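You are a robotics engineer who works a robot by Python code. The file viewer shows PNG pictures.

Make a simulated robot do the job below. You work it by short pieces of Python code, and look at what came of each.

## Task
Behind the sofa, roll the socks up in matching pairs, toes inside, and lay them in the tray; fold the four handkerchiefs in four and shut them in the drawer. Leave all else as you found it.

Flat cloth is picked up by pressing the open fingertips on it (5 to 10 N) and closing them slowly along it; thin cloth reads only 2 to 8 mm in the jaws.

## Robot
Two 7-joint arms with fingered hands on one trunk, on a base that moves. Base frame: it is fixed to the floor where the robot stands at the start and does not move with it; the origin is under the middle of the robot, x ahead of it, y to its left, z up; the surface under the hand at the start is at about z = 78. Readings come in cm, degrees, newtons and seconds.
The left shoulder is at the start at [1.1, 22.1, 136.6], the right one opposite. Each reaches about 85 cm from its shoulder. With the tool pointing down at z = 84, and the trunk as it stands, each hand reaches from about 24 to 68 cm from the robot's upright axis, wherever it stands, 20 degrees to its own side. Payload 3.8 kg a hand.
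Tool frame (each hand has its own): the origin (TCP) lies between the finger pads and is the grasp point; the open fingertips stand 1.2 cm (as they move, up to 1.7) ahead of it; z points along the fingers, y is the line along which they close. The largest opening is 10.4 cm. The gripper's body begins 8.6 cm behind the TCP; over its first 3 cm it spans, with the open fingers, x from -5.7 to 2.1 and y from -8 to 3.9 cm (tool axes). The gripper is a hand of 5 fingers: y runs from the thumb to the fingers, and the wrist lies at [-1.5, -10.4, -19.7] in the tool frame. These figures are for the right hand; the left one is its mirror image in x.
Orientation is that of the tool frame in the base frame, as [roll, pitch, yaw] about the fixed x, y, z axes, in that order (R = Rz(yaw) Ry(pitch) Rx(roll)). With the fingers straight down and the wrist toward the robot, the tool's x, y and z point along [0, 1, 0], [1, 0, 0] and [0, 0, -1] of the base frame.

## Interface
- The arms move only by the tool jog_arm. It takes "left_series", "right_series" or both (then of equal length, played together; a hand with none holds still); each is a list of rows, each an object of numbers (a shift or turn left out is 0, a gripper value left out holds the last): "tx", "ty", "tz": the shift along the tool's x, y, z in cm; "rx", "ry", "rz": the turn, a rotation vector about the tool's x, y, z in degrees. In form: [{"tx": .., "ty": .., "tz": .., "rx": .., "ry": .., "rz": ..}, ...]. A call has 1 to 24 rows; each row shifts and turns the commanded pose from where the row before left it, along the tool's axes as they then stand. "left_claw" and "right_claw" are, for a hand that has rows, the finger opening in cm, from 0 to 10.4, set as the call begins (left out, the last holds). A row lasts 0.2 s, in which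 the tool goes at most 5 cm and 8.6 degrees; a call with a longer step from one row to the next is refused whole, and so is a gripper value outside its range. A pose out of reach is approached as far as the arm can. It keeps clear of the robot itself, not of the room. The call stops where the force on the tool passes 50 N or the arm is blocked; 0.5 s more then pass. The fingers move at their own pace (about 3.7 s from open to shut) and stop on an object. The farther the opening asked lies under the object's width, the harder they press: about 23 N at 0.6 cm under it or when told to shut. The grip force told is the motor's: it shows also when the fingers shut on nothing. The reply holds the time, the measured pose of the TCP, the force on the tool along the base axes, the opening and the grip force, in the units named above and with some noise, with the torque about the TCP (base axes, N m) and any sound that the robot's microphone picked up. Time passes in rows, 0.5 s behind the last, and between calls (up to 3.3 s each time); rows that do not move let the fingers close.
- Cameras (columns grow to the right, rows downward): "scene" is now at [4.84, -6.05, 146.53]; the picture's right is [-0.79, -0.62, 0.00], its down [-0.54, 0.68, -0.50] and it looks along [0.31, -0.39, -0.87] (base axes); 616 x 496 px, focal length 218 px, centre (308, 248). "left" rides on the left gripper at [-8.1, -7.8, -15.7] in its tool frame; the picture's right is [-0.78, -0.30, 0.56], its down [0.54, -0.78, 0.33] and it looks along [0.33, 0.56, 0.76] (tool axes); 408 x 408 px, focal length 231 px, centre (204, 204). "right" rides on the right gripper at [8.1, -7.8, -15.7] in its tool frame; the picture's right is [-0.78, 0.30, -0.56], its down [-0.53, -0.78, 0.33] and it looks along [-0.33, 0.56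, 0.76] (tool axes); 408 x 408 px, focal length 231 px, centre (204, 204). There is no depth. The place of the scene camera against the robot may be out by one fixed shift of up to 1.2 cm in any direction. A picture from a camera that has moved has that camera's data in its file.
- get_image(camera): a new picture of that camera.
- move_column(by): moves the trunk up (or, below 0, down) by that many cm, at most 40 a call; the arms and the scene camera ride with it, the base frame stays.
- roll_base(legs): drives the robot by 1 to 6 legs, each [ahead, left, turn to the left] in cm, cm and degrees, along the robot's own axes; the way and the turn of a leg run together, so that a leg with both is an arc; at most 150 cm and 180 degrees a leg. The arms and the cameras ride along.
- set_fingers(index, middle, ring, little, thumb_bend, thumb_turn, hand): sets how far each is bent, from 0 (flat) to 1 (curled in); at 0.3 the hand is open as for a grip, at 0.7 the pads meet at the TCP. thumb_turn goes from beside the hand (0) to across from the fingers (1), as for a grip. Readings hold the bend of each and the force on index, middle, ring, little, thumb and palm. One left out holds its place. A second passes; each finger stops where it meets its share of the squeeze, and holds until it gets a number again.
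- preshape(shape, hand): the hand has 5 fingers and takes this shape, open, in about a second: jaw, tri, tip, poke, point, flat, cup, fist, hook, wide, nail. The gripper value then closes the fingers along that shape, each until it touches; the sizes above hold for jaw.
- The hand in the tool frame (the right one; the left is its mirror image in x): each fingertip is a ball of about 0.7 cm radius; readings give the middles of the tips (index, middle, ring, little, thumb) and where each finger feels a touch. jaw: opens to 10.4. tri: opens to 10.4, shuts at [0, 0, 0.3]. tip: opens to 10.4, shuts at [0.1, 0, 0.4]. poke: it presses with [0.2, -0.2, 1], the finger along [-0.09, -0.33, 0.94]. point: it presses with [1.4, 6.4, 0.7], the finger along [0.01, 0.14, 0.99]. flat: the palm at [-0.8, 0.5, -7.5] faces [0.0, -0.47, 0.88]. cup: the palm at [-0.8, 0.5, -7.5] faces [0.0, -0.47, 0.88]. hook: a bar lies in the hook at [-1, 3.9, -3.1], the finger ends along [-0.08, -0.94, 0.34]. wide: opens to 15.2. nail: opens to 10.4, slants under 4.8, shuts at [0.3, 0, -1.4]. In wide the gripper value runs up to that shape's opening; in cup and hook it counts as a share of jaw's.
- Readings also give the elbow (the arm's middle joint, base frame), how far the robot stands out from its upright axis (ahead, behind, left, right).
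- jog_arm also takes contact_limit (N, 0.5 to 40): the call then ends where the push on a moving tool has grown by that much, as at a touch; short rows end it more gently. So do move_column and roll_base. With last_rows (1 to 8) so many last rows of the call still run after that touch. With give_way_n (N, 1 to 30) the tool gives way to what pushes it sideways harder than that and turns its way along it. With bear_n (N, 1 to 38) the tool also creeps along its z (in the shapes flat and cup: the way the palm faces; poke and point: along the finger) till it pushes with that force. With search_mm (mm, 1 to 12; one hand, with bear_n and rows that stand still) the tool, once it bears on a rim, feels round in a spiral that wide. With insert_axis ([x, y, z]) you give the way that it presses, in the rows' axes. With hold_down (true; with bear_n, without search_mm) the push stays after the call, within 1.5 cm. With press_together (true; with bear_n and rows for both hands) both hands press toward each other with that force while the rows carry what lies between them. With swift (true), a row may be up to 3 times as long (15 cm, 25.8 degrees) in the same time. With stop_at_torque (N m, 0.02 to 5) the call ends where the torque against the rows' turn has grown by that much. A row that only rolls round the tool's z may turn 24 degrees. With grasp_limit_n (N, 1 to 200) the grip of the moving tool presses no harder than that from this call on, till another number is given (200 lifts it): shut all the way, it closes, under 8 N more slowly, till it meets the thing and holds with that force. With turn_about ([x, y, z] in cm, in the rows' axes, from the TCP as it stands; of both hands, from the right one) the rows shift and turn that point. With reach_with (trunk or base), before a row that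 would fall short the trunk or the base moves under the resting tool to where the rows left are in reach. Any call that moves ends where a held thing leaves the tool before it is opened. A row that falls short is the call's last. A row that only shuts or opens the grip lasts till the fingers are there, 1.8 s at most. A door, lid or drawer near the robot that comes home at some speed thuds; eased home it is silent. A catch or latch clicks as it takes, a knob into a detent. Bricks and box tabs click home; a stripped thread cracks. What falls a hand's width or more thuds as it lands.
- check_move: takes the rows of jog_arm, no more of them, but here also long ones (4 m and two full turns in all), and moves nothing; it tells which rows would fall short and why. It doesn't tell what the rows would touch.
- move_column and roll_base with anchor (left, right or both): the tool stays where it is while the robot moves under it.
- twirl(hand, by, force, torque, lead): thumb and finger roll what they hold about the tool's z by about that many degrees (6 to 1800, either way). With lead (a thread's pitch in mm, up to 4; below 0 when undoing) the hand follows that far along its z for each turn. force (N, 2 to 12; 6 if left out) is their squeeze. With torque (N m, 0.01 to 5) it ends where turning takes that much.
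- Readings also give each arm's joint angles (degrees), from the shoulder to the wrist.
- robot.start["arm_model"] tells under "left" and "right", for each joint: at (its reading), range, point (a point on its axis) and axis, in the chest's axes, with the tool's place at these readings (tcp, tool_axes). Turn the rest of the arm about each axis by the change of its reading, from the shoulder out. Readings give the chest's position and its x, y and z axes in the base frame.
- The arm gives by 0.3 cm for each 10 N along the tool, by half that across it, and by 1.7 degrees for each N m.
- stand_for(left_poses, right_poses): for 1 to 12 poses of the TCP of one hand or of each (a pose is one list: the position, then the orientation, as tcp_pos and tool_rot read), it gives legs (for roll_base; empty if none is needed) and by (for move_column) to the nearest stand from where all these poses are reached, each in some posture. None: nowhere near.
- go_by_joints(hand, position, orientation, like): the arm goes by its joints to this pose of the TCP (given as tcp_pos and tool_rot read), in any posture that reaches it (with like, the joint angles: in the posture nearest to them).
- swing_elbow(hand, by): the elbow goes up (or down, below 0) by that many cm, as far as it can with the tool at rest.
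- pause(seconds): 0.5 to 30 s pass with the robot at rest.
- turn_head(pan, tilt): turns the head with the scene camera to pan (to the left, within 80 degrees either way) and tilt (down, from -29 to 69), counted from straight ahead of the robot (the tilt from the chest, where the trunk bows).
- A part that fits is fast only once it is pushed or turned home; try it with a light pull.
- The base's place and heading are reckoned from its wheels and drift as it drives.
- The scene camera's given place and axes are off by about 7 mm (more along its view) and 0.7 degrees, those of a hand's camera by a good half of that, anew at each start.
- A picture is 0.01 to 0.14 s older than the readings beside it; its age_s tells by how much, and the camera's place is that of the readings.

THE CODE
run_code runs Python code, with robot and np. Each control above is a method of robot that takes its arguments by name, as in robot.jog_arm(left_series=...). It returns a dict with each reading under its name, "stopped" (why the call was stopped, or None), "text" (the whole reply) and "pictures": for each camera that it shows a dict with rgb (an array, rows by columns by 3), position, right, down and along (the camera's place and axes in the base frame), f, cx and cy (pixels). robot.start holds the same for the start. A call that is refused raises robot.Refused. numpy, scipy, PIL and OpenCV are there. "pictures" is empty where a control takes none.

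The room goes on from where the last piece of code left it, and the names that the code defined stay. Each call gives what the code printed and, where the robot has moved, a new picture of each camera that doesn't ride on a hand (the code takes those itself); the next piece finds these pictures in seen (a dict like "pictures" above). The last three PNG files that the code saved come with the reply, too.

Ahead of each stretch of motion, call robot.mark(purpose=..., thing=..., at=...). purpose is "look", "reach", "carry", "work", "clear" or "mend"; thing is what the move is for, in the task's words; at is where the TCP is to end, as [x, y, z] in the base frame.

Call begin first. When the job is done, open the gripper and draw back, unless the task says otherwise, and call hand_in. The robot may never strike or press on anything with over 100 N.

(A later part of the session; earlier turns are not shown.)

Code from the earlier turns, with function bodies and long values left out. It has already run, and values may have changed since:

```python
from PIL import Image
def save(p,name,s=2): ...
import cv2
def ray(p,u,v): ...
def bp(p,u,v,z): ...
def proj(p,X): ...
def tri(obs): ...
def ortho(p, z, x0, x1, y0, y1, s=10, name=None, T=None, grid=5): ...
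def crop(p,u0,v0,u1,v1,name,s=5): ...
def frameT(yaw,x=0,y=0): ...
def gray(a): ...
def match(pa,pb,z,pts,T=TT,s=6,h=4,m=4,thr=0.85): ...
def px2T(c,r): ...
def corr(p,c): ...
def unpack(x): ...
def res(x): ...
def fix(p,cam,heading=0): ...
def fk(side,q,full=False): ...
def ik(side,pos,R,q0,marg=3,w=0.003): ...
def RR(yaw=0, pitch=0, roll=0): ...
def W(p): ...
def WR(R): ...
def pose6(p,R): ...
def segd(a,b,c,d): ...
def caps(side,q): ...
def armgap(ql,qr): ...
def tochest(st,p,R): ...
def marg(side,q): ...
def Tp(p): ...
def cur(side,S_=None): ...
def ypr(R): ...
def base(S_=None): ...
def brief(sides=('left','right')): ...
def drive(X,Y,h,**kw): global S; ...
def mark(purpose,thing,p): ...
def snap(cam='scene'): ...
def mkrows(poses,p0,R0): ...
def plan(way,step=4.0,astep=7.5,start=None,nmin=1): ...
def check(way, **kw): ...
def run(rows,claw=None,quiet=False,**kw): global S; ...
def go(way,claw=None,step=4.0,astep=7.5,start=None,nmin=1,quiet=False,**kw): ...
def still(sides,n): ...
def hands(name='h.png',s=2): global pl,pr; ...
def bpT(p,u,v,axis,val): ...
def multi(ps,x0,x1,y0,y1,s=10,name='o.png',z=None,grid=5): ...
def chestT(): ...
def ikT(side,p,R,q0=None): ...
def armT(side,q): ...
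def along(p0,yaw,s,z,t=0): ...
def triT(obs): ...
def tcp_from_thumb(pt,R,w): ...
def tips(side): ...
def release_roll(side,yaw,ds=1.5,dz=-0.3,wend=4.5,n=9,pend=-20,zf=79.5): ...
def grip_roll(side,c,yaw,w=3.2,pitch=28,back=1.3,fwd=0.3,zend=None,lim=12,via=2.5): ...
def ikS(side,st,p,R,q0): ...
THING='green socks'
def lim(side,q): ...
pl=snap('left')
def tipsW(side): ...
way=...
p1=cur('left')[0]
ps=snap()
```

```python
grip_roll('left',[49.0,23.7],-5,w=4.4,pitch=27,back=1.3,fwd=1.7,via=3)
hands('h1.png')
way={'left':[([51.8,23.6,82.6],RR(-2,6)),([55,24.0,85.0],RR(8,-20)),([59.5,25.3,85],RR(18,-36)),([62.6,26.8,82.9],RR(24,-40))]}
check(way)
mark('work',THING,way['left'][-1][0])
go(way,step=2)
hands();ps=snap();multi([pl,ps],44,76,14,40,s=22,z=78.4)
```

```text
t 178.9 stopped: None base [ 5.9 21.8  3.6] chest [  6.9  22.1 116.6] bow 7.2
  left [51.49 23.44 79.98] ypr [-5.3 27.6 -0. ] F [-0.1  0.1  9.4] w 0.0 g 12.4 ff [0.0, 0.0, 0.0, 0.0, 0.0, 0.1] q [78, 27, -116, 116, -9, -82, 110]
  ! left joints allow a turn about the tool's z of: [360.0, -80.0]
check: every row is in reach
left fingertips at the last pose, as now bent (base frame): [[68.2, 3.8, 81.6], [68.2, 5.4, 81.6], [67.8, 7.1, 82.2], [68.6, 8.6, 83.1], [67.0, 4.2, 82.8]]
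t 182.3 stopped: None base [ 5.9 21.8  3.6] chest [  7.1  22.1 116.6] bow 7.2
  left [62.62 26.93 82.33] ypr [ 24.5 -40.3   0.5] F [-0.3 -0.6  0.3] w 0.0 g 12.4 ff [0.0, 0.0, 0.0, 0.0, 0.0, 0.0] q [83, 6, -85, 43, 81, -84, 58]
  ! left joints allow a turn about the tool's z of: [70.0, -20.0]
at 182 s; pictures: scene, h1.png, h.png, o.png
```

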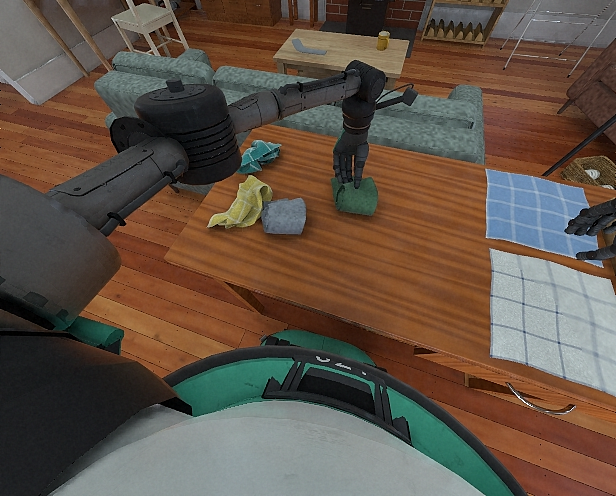

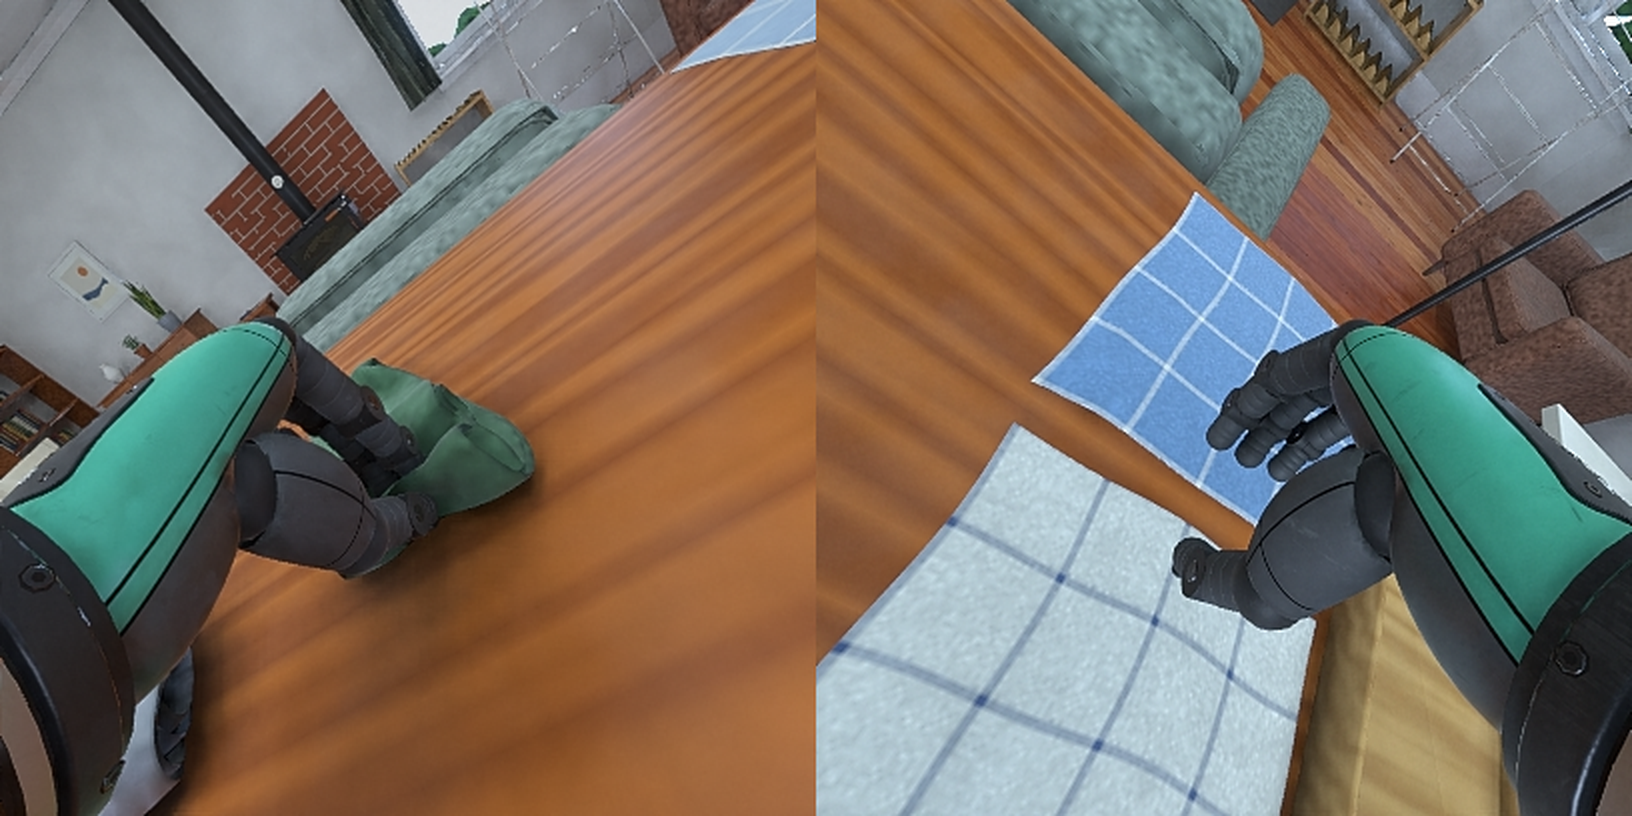

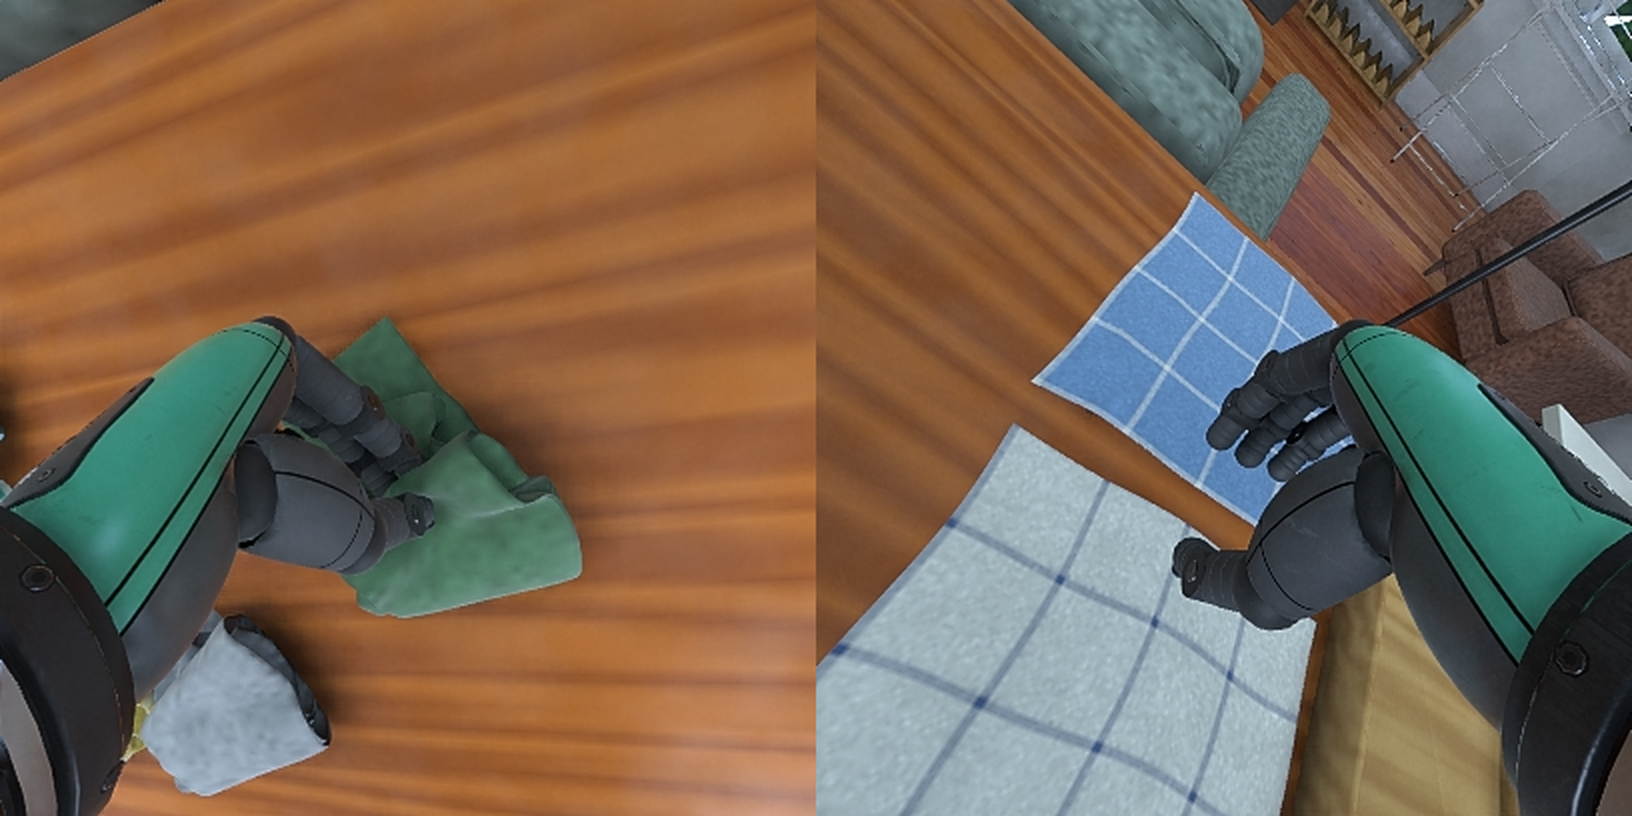

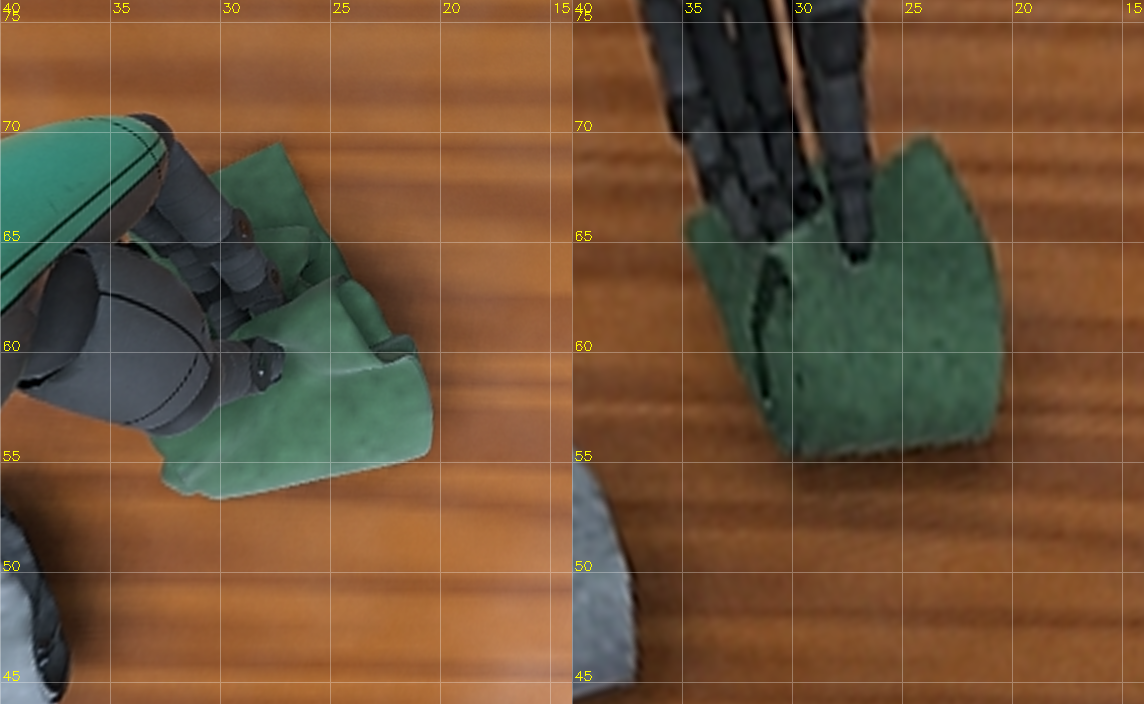

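```python
p1=cur('left')[0]
mark('clear',THING,along(p1,20,-4,87.5))
release_roll('left',26,ds=1.2,dz=-0.1,wend=3.0,n=6,pend=-18,zf=80.9)
go({'left':[(along(p1,26,2,86.3),RR(24,-8)),(along(p1,20,-3,87.5),RR(18,5))]},step=2.5,claw={'left':7})
hands();crop(pl,170,190,320,340,'a.png',6);ps=snap();multi([pl,ps],40,76,14,52,s=18,z=80)
```

```text
t 184.0 stopped: None base [ 5.9 21.8  3.6] chest [  7.   22.1 116.7] bow 7.2
  left [64.67 28.23 82.27] ypr [ 26.2 -18.   -0.1] F [ 0.1 -0.3  0.5] w 2.95 g 0.1 ff [0.0, 0.0, 0.0, 0.0, 0.0, 0.0] q [86, 15, -94, 67, 64, -76, 80]
  ! left joints allow a turn about the tool's z of: [100.0, -40.0]
t 185.5 stopped: None base [ 5.9 21.8  3.6] chest [  7.   22.1 116.7] bow 7.2
  left [59.8  25.87 87.46] ypr [18.   5.   0.1] F [ 0.2  0.2 -0.2] w 7.06 g 0.0 ff [0.0, 0.0, 0.0, 0.0, 0.0, 0.0] q [93, 21, -102, 100, 42, -84, 101]
  ! left joints allow a turn about the tool's z of: [180.0, -120.0]
at 185 s; pictures: scene, h.png, a.png, o.png
```

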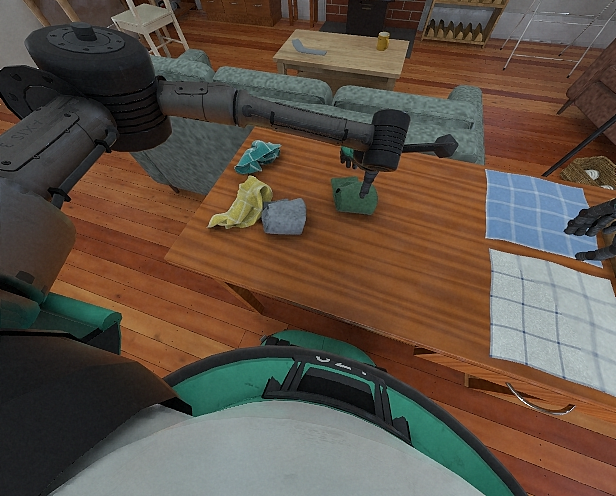

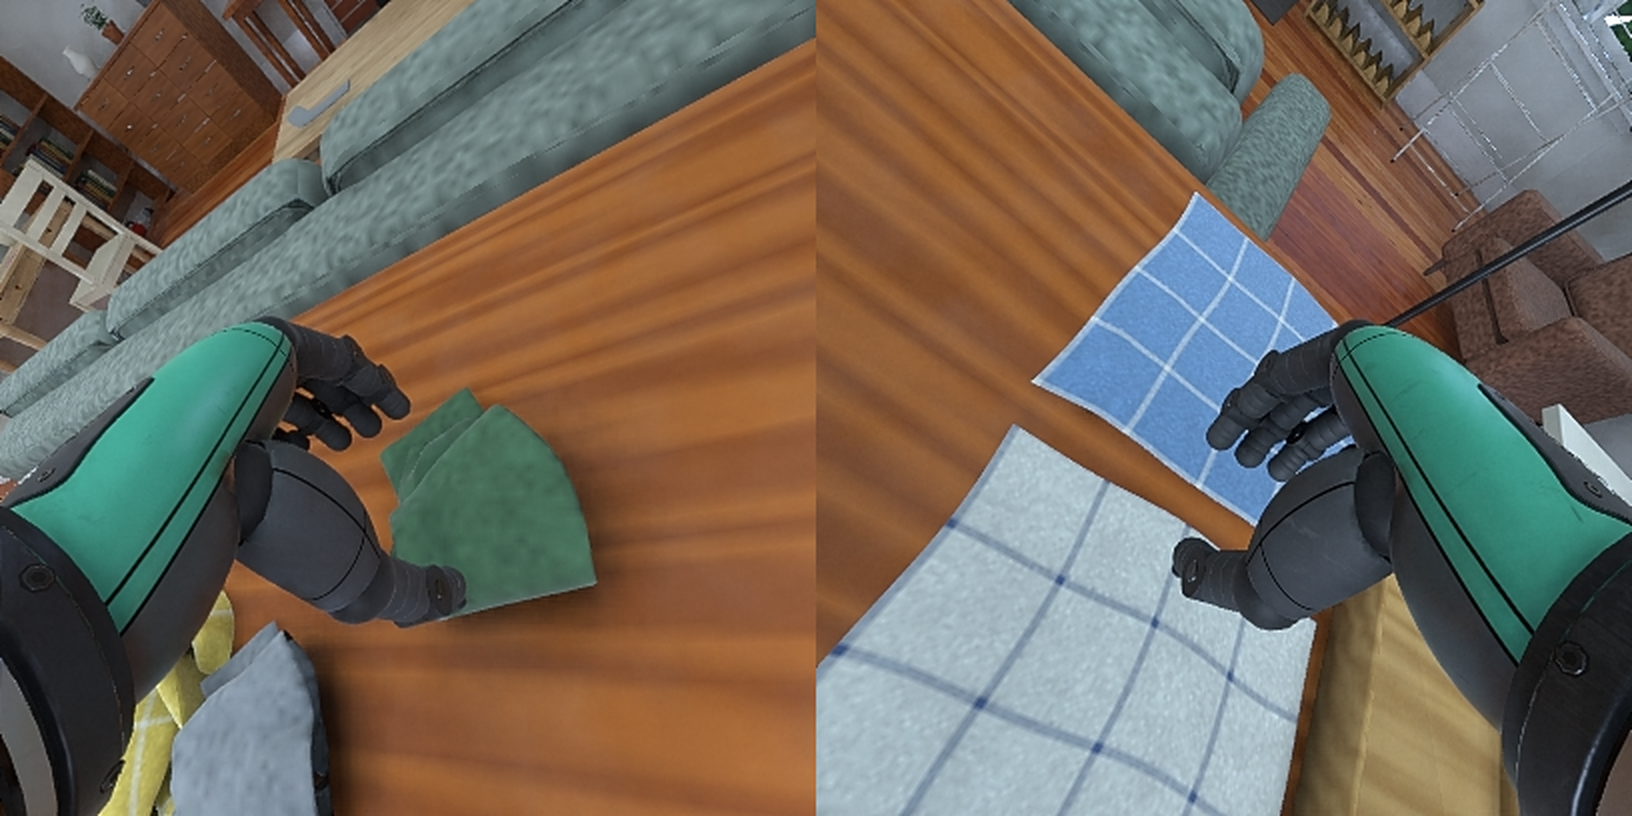

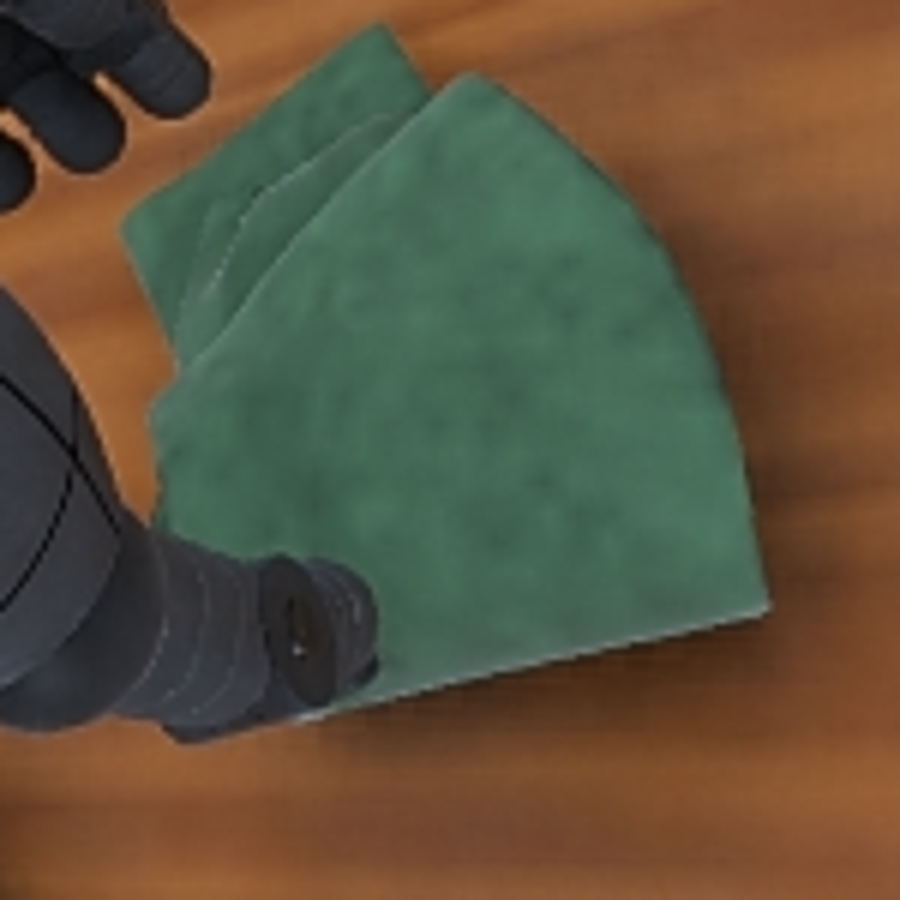

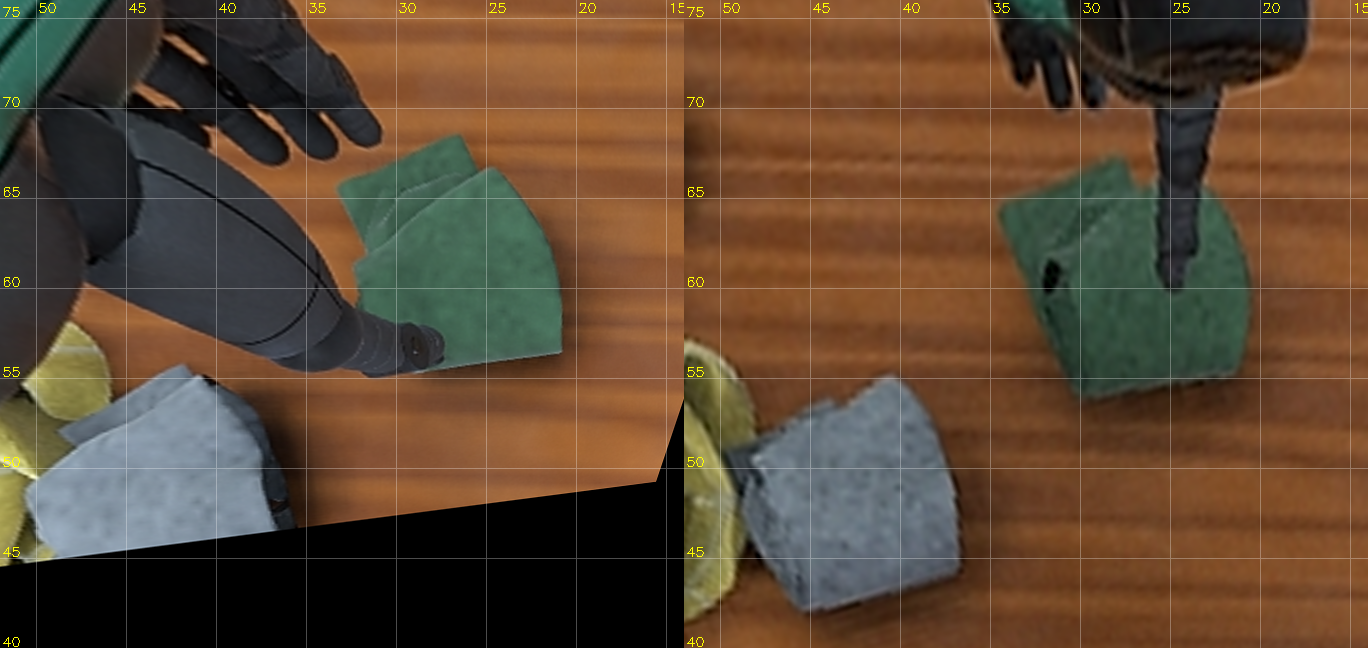

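```python
def tcp_from_finger(pt,R,w): return np.array(pt,float)-R@np.array([0,(w/2+0.72),0.4])
yaw=20;c=[59.4,26.3]
R=RR(yaw,8);g=tcp_from_thumb(along(c,yaw,-5.7,78.95),R,10.3)
mark('reach',THING,g)
go({'left':[(g+[0,0,3.5],R),(g,R)]},claw={'left':10.3},step=1.6,quiet=True)
print(tips('left').round(1))
hands('h0.png')
# close with the fingers nearly at rest, the thumb rising behind the roll
poses=[];n=15
for i in range(1,n+1):
    w=max(2.0,10.3-0.56*i);f=(10.3-w)/8.3
    Rr=RR(yaw,8-16*f);poses.append((tcp_from_finger(along(c,yaw,5.9-2.2*f,80.5-0.6*f),Rr,w),Rr))
mark('work',THING,poses[-1][0])
run({'left':mkrows(poses,*cur('left'))},claw={'left':2.0},grasp_limit_n=12)
hands();ps=snap();crop(ps,310,140,410,240,'s.png',8)
```

```text
[[65.1 27.7 80.6]
 [64.7 29.4 80.6]
 [64.  30.9 80.9]
 [63.1 32.2 82.8]
 [54.  24.3 79.2]]
t 192.1 stopped: None base [ 5.9 21.8  3.6] chest [  7.   22.1 116.8] bow 7.1
  left [61.3  26.96 80.54] ypr [20.3 -7.8 -0.1] F [-0.2 -0.1  1.3] w 1.64 g 0.7 ff [0.0, 0.0, 0.0, 0.1, 0.1, 0.0] q [86, 19, -101, 84, 51, -74, 92]
  ! left joints allow a turn about the tool's z of: [130.0, -70.0]
at 192 s; pictures: scene, h0.png, h.png, s.png
```

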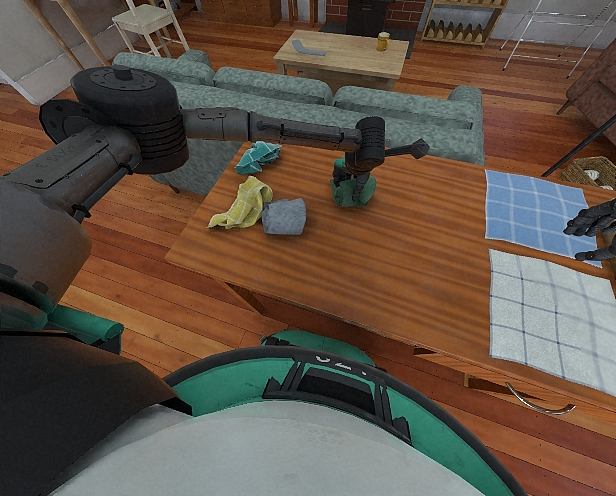

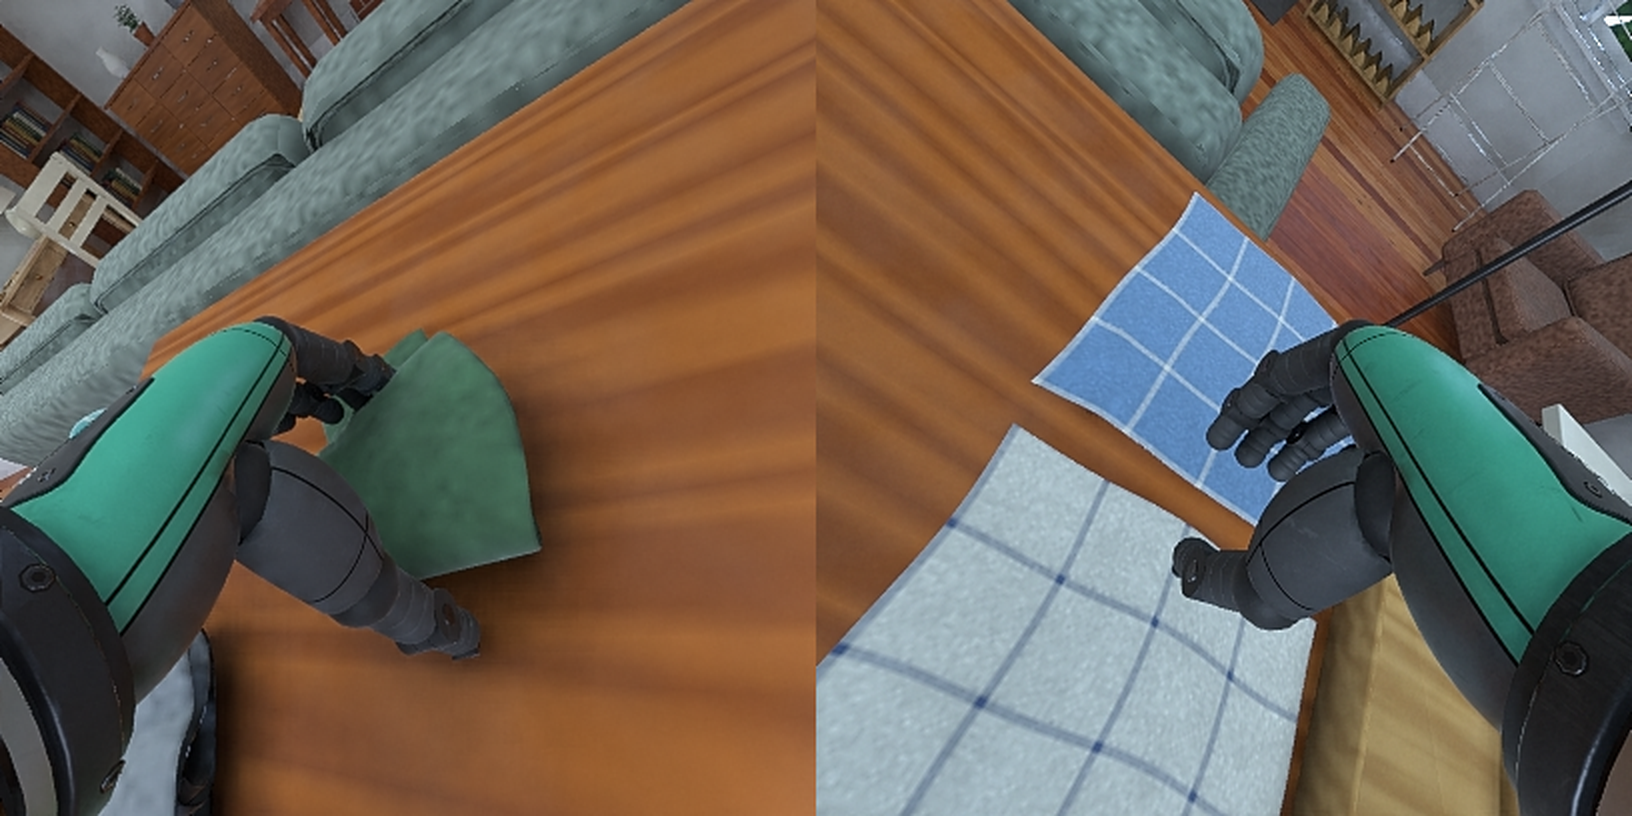

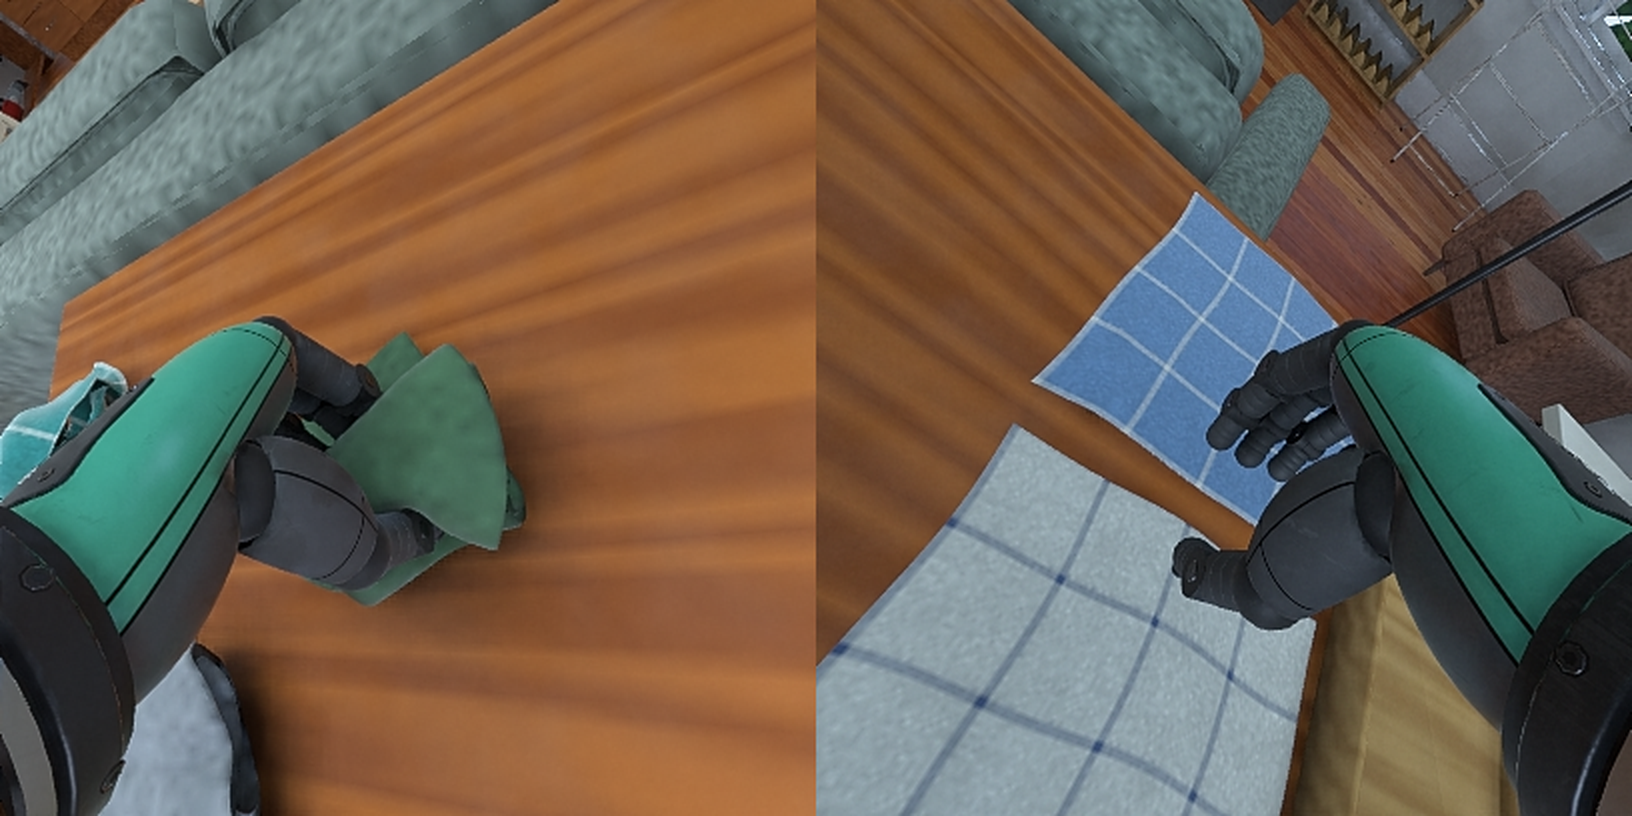

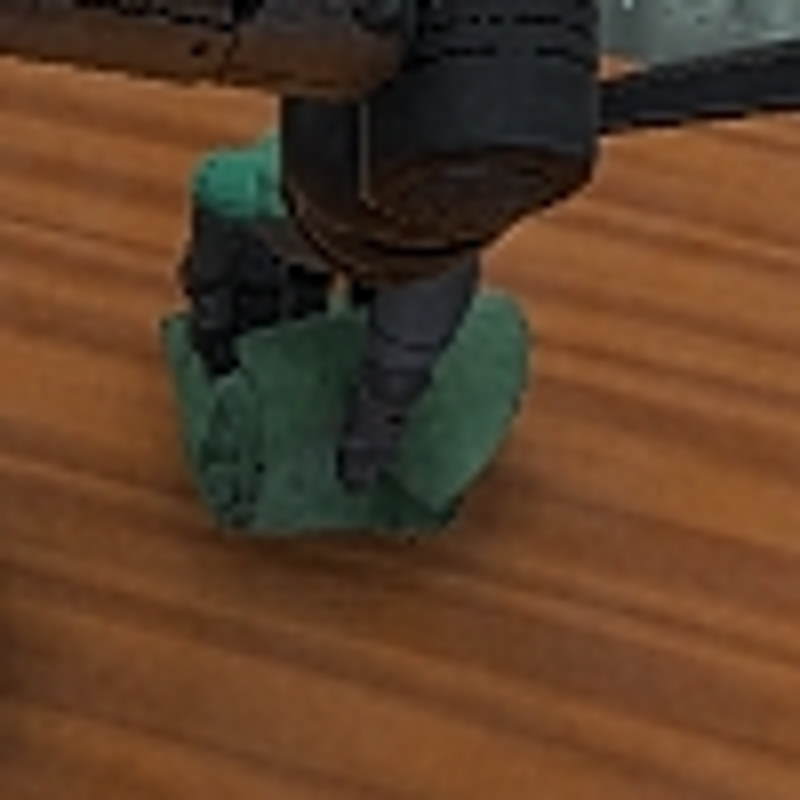

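```python
p0=cur('left')[0]
way={'left':[(along(p0,20,-4,81.3),RR(20,-12)),(along(p0,20,-8.6,82.0),RR(20,-22)),(along(p0,20,-7.6,82.8),RR(20,-40)),(along(p0,20,-5.2,82.4),RR(20,-54))]}
check(way)
mark('work',THING,way['left'][-1][0])
go(way,step=2,claw={'left':1.2})
hands();ps=snap();crop(ps,310,150,410,250,'s.png',8)
```

```text
check: every row is in reach
left fingertips at the last pose, as now bent (base frame): [[62.1, 4.2, 81.0], [62.3, 6.0, 80.9], [62.2, 7.6, 81.5], [63.2, 9.1, 82.1], [60.3, 4.8, 83.6]]
t 194.4 stopped: None base [ 5.9 21.8  3.6] chest [  7.1  22.1 116.6] bow 7.2
  left [56.47 25.21 82.4 ] ypr [ 19.8 -54.3  -0.2] F [-0.4 -1.   0.6] w 1.13 g 0.5 ff [0.1, 0.1, 0.0, 0.0, 0.0, 0.0] q [81, 8, -86, 48, 92, -90, 56]
  ! left joints allow a turn about the tool's z of: [80.0, -20.0]
at 195 s; pictures: scene, h.png, s.png
```

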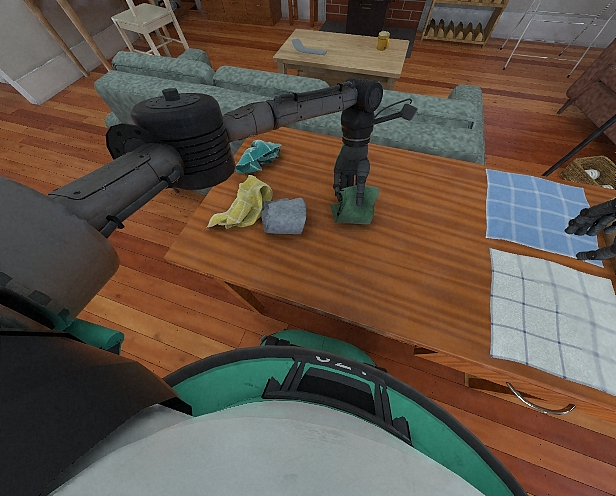

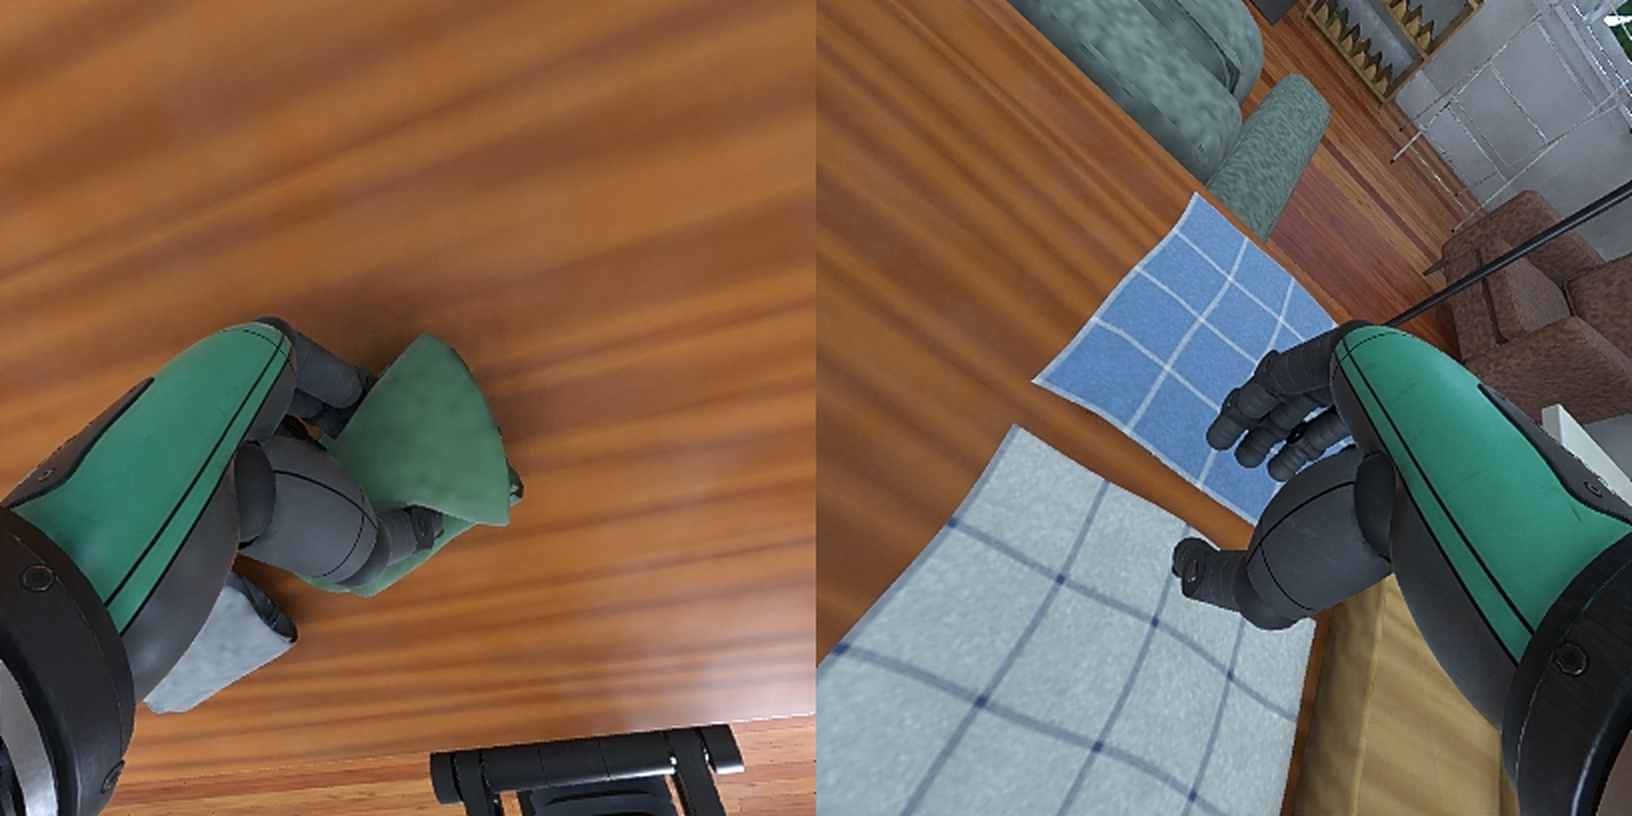

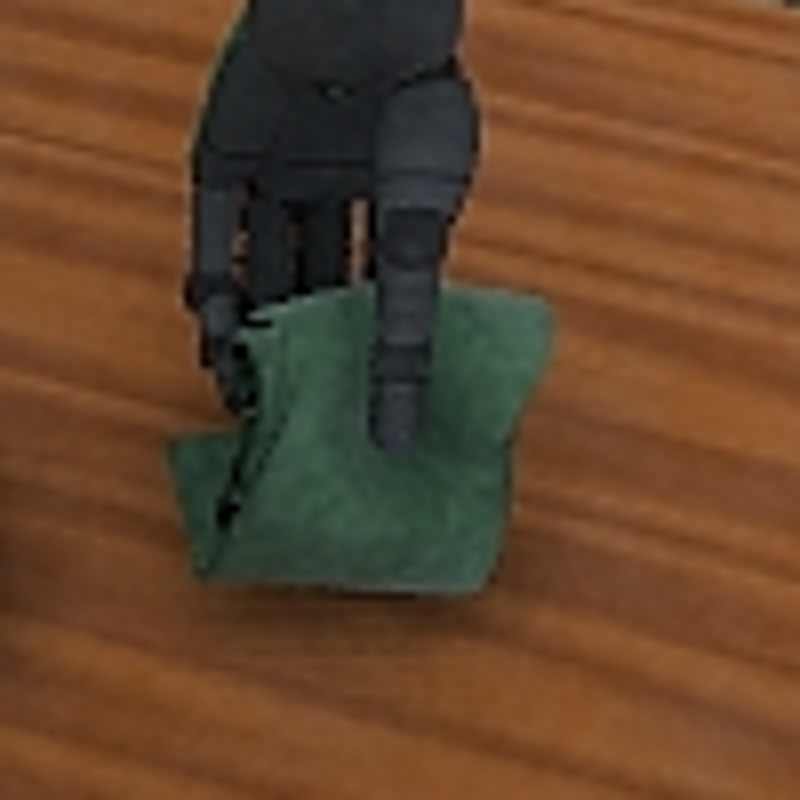

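```python
p1=cur('left')[0]
mark('clear',THING,along(p1,20,-2,88.5))
release_roll('left',20,ds=0.8,dz=0.6,wend=5.0,n=9,pend=-22,zf=80.3)
hands('h0.png')
go({'left':[(along(p1,20,4,86.5),RR(20,-14)),(along(p1,20,-1,89),RR(20,2))]},step=2.5,claw={'left':8})
hands();ps=snap();multi([pl,ps],40,76,14,52,s=18,z=80)
```

```text
t 197.0 stopped: None base [ 5.9 21.8  3.6] chest [  7.   22.1 116.6] bow 7.2
  left [58.97 25.99 83.27] ypr [ 19.8 -21.9  -0.2] F [-0.1 -0.3  0.1] w 5.0 g 0.1 ff [0.0, 0.1, 0.1, 0.0, 0.0, 0.0] q [88, 19, -96, 81, 68, -78, 82]
  ! left joints allow a turn about the tool's z of: [120.0, -60.0]
t 198.4 stopped: None base [ 5.9 21.8  3.6] chest [  7.   22.  116.7] bow 7.1
  left [55.62 24.87 88.97] ypr [20.   2.4 -0. ] F [ 0.4  0.3 -0.1] w 7.85 g 0.1 ff [0.1, 0.1, 0.0, 0.1, 0.0, 0.0] q [97, 21, -102, 106, 48, -88, 107]
  ! left joints allow a turn about the tool's z of: [240.0, -90.0]
at 198 s; pictures: scene, h0.png, h.png, o.png
```

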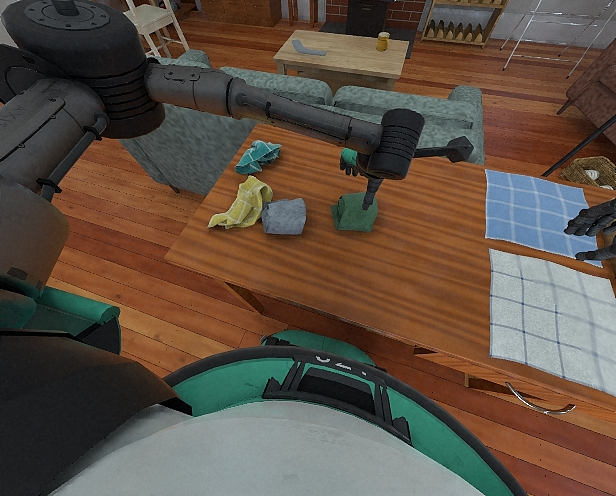

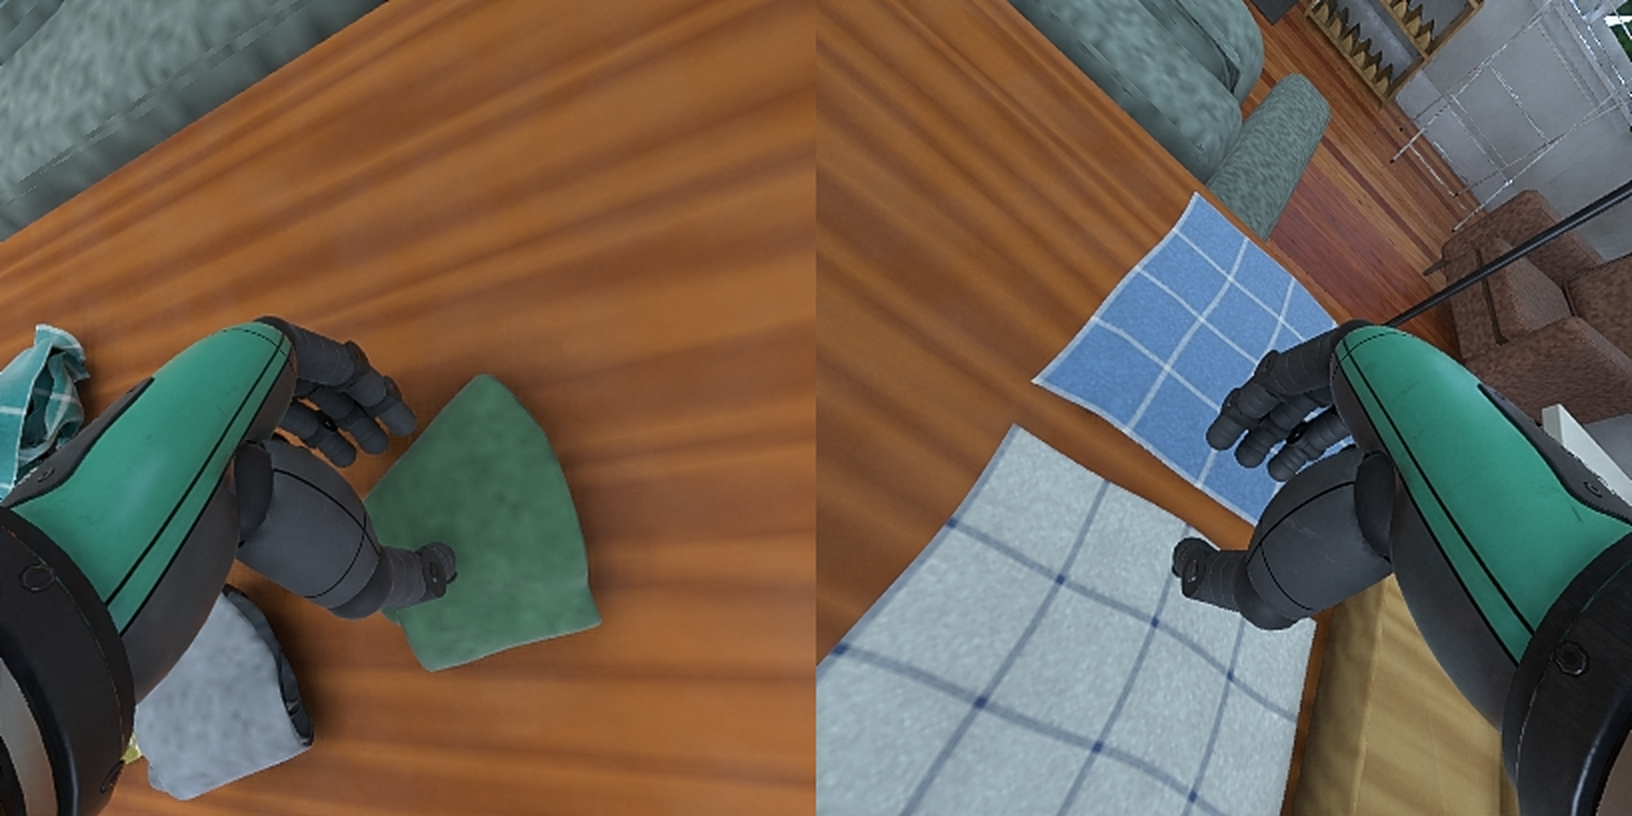

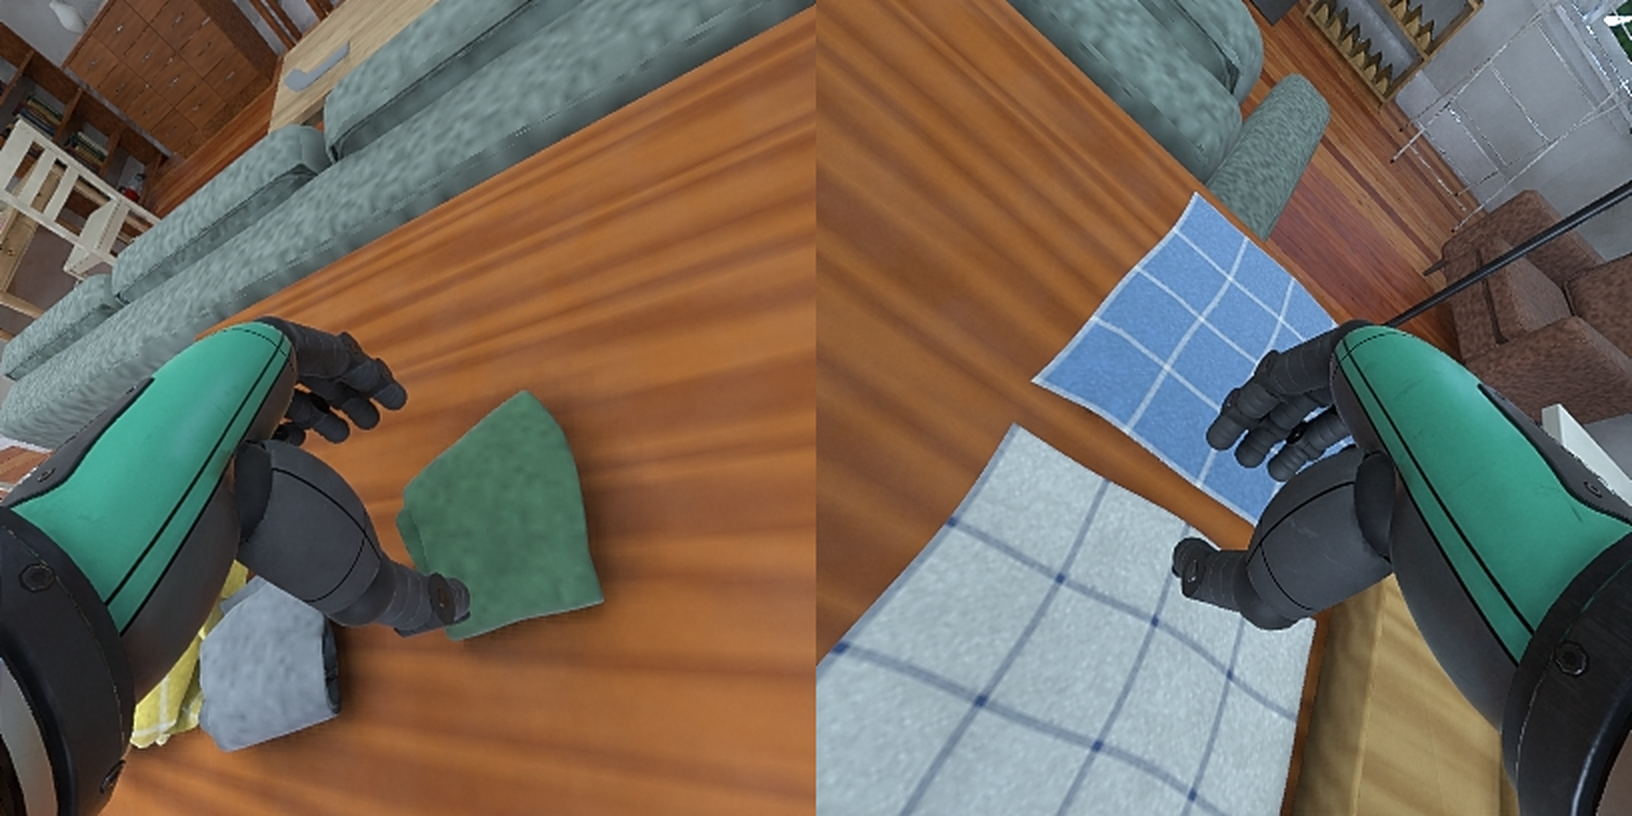

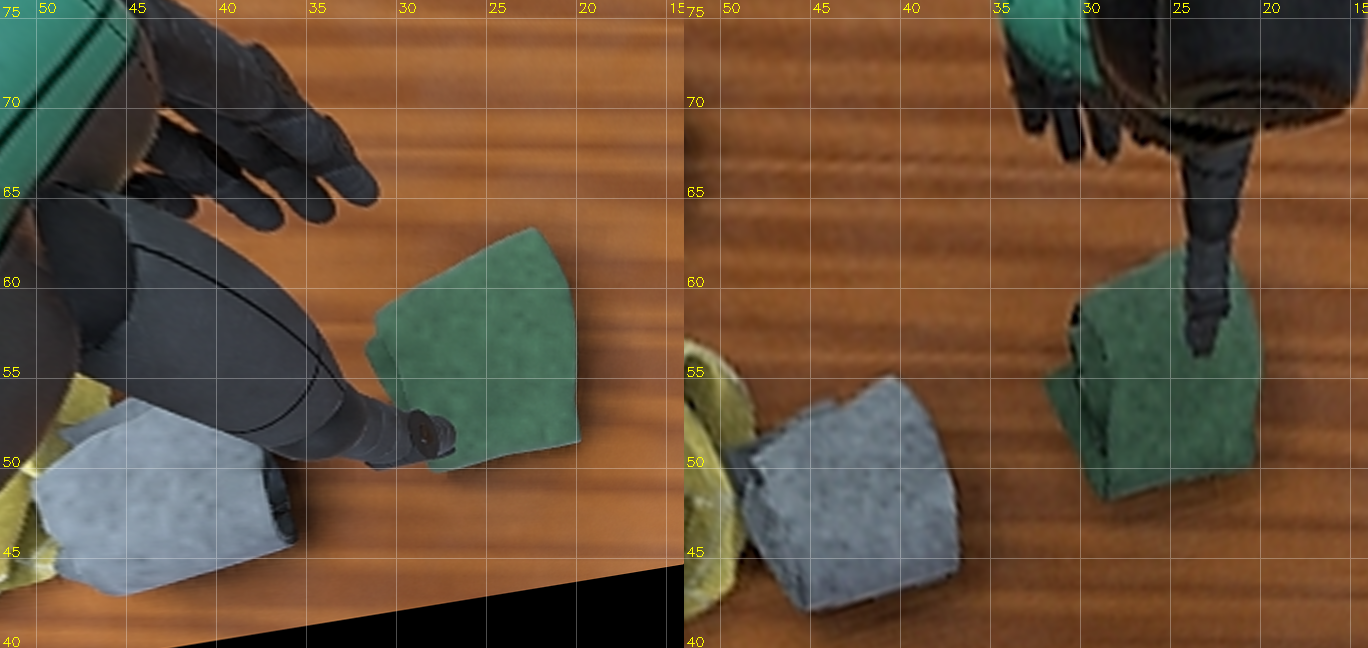

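```python
def crope(p,u0,v0,u1,v1,name=None,s=8,g=0.6):
    a=p['rgb'][v0:v1,u0:u1].astype(float)/255;a=np.clip(a/np.percentile(a,99.5),0,1)**g
    im=cv2.resize((a*255).astype('uint8'),None,fx=s,fy=s,interpolation=cv2.INTER_CUBIC)
    if name: Image.fromarray(im).save(name)
    return im
def avg(cam,n=6):
    ps_=[snap(cam) for _ in range(n)];q=dict(ps_[0]);q['rgb']=np.mean([x['rgb'].astype(float) for x in ps_],0);return q
pl=avg('left');ps=avg('scene')
crope(pl,90,270,200,390,'a.png',8);crope(ps,250,175,390,245,'b.png',10)
```

```text
at 198 s; pictures: a.png, b.png
```

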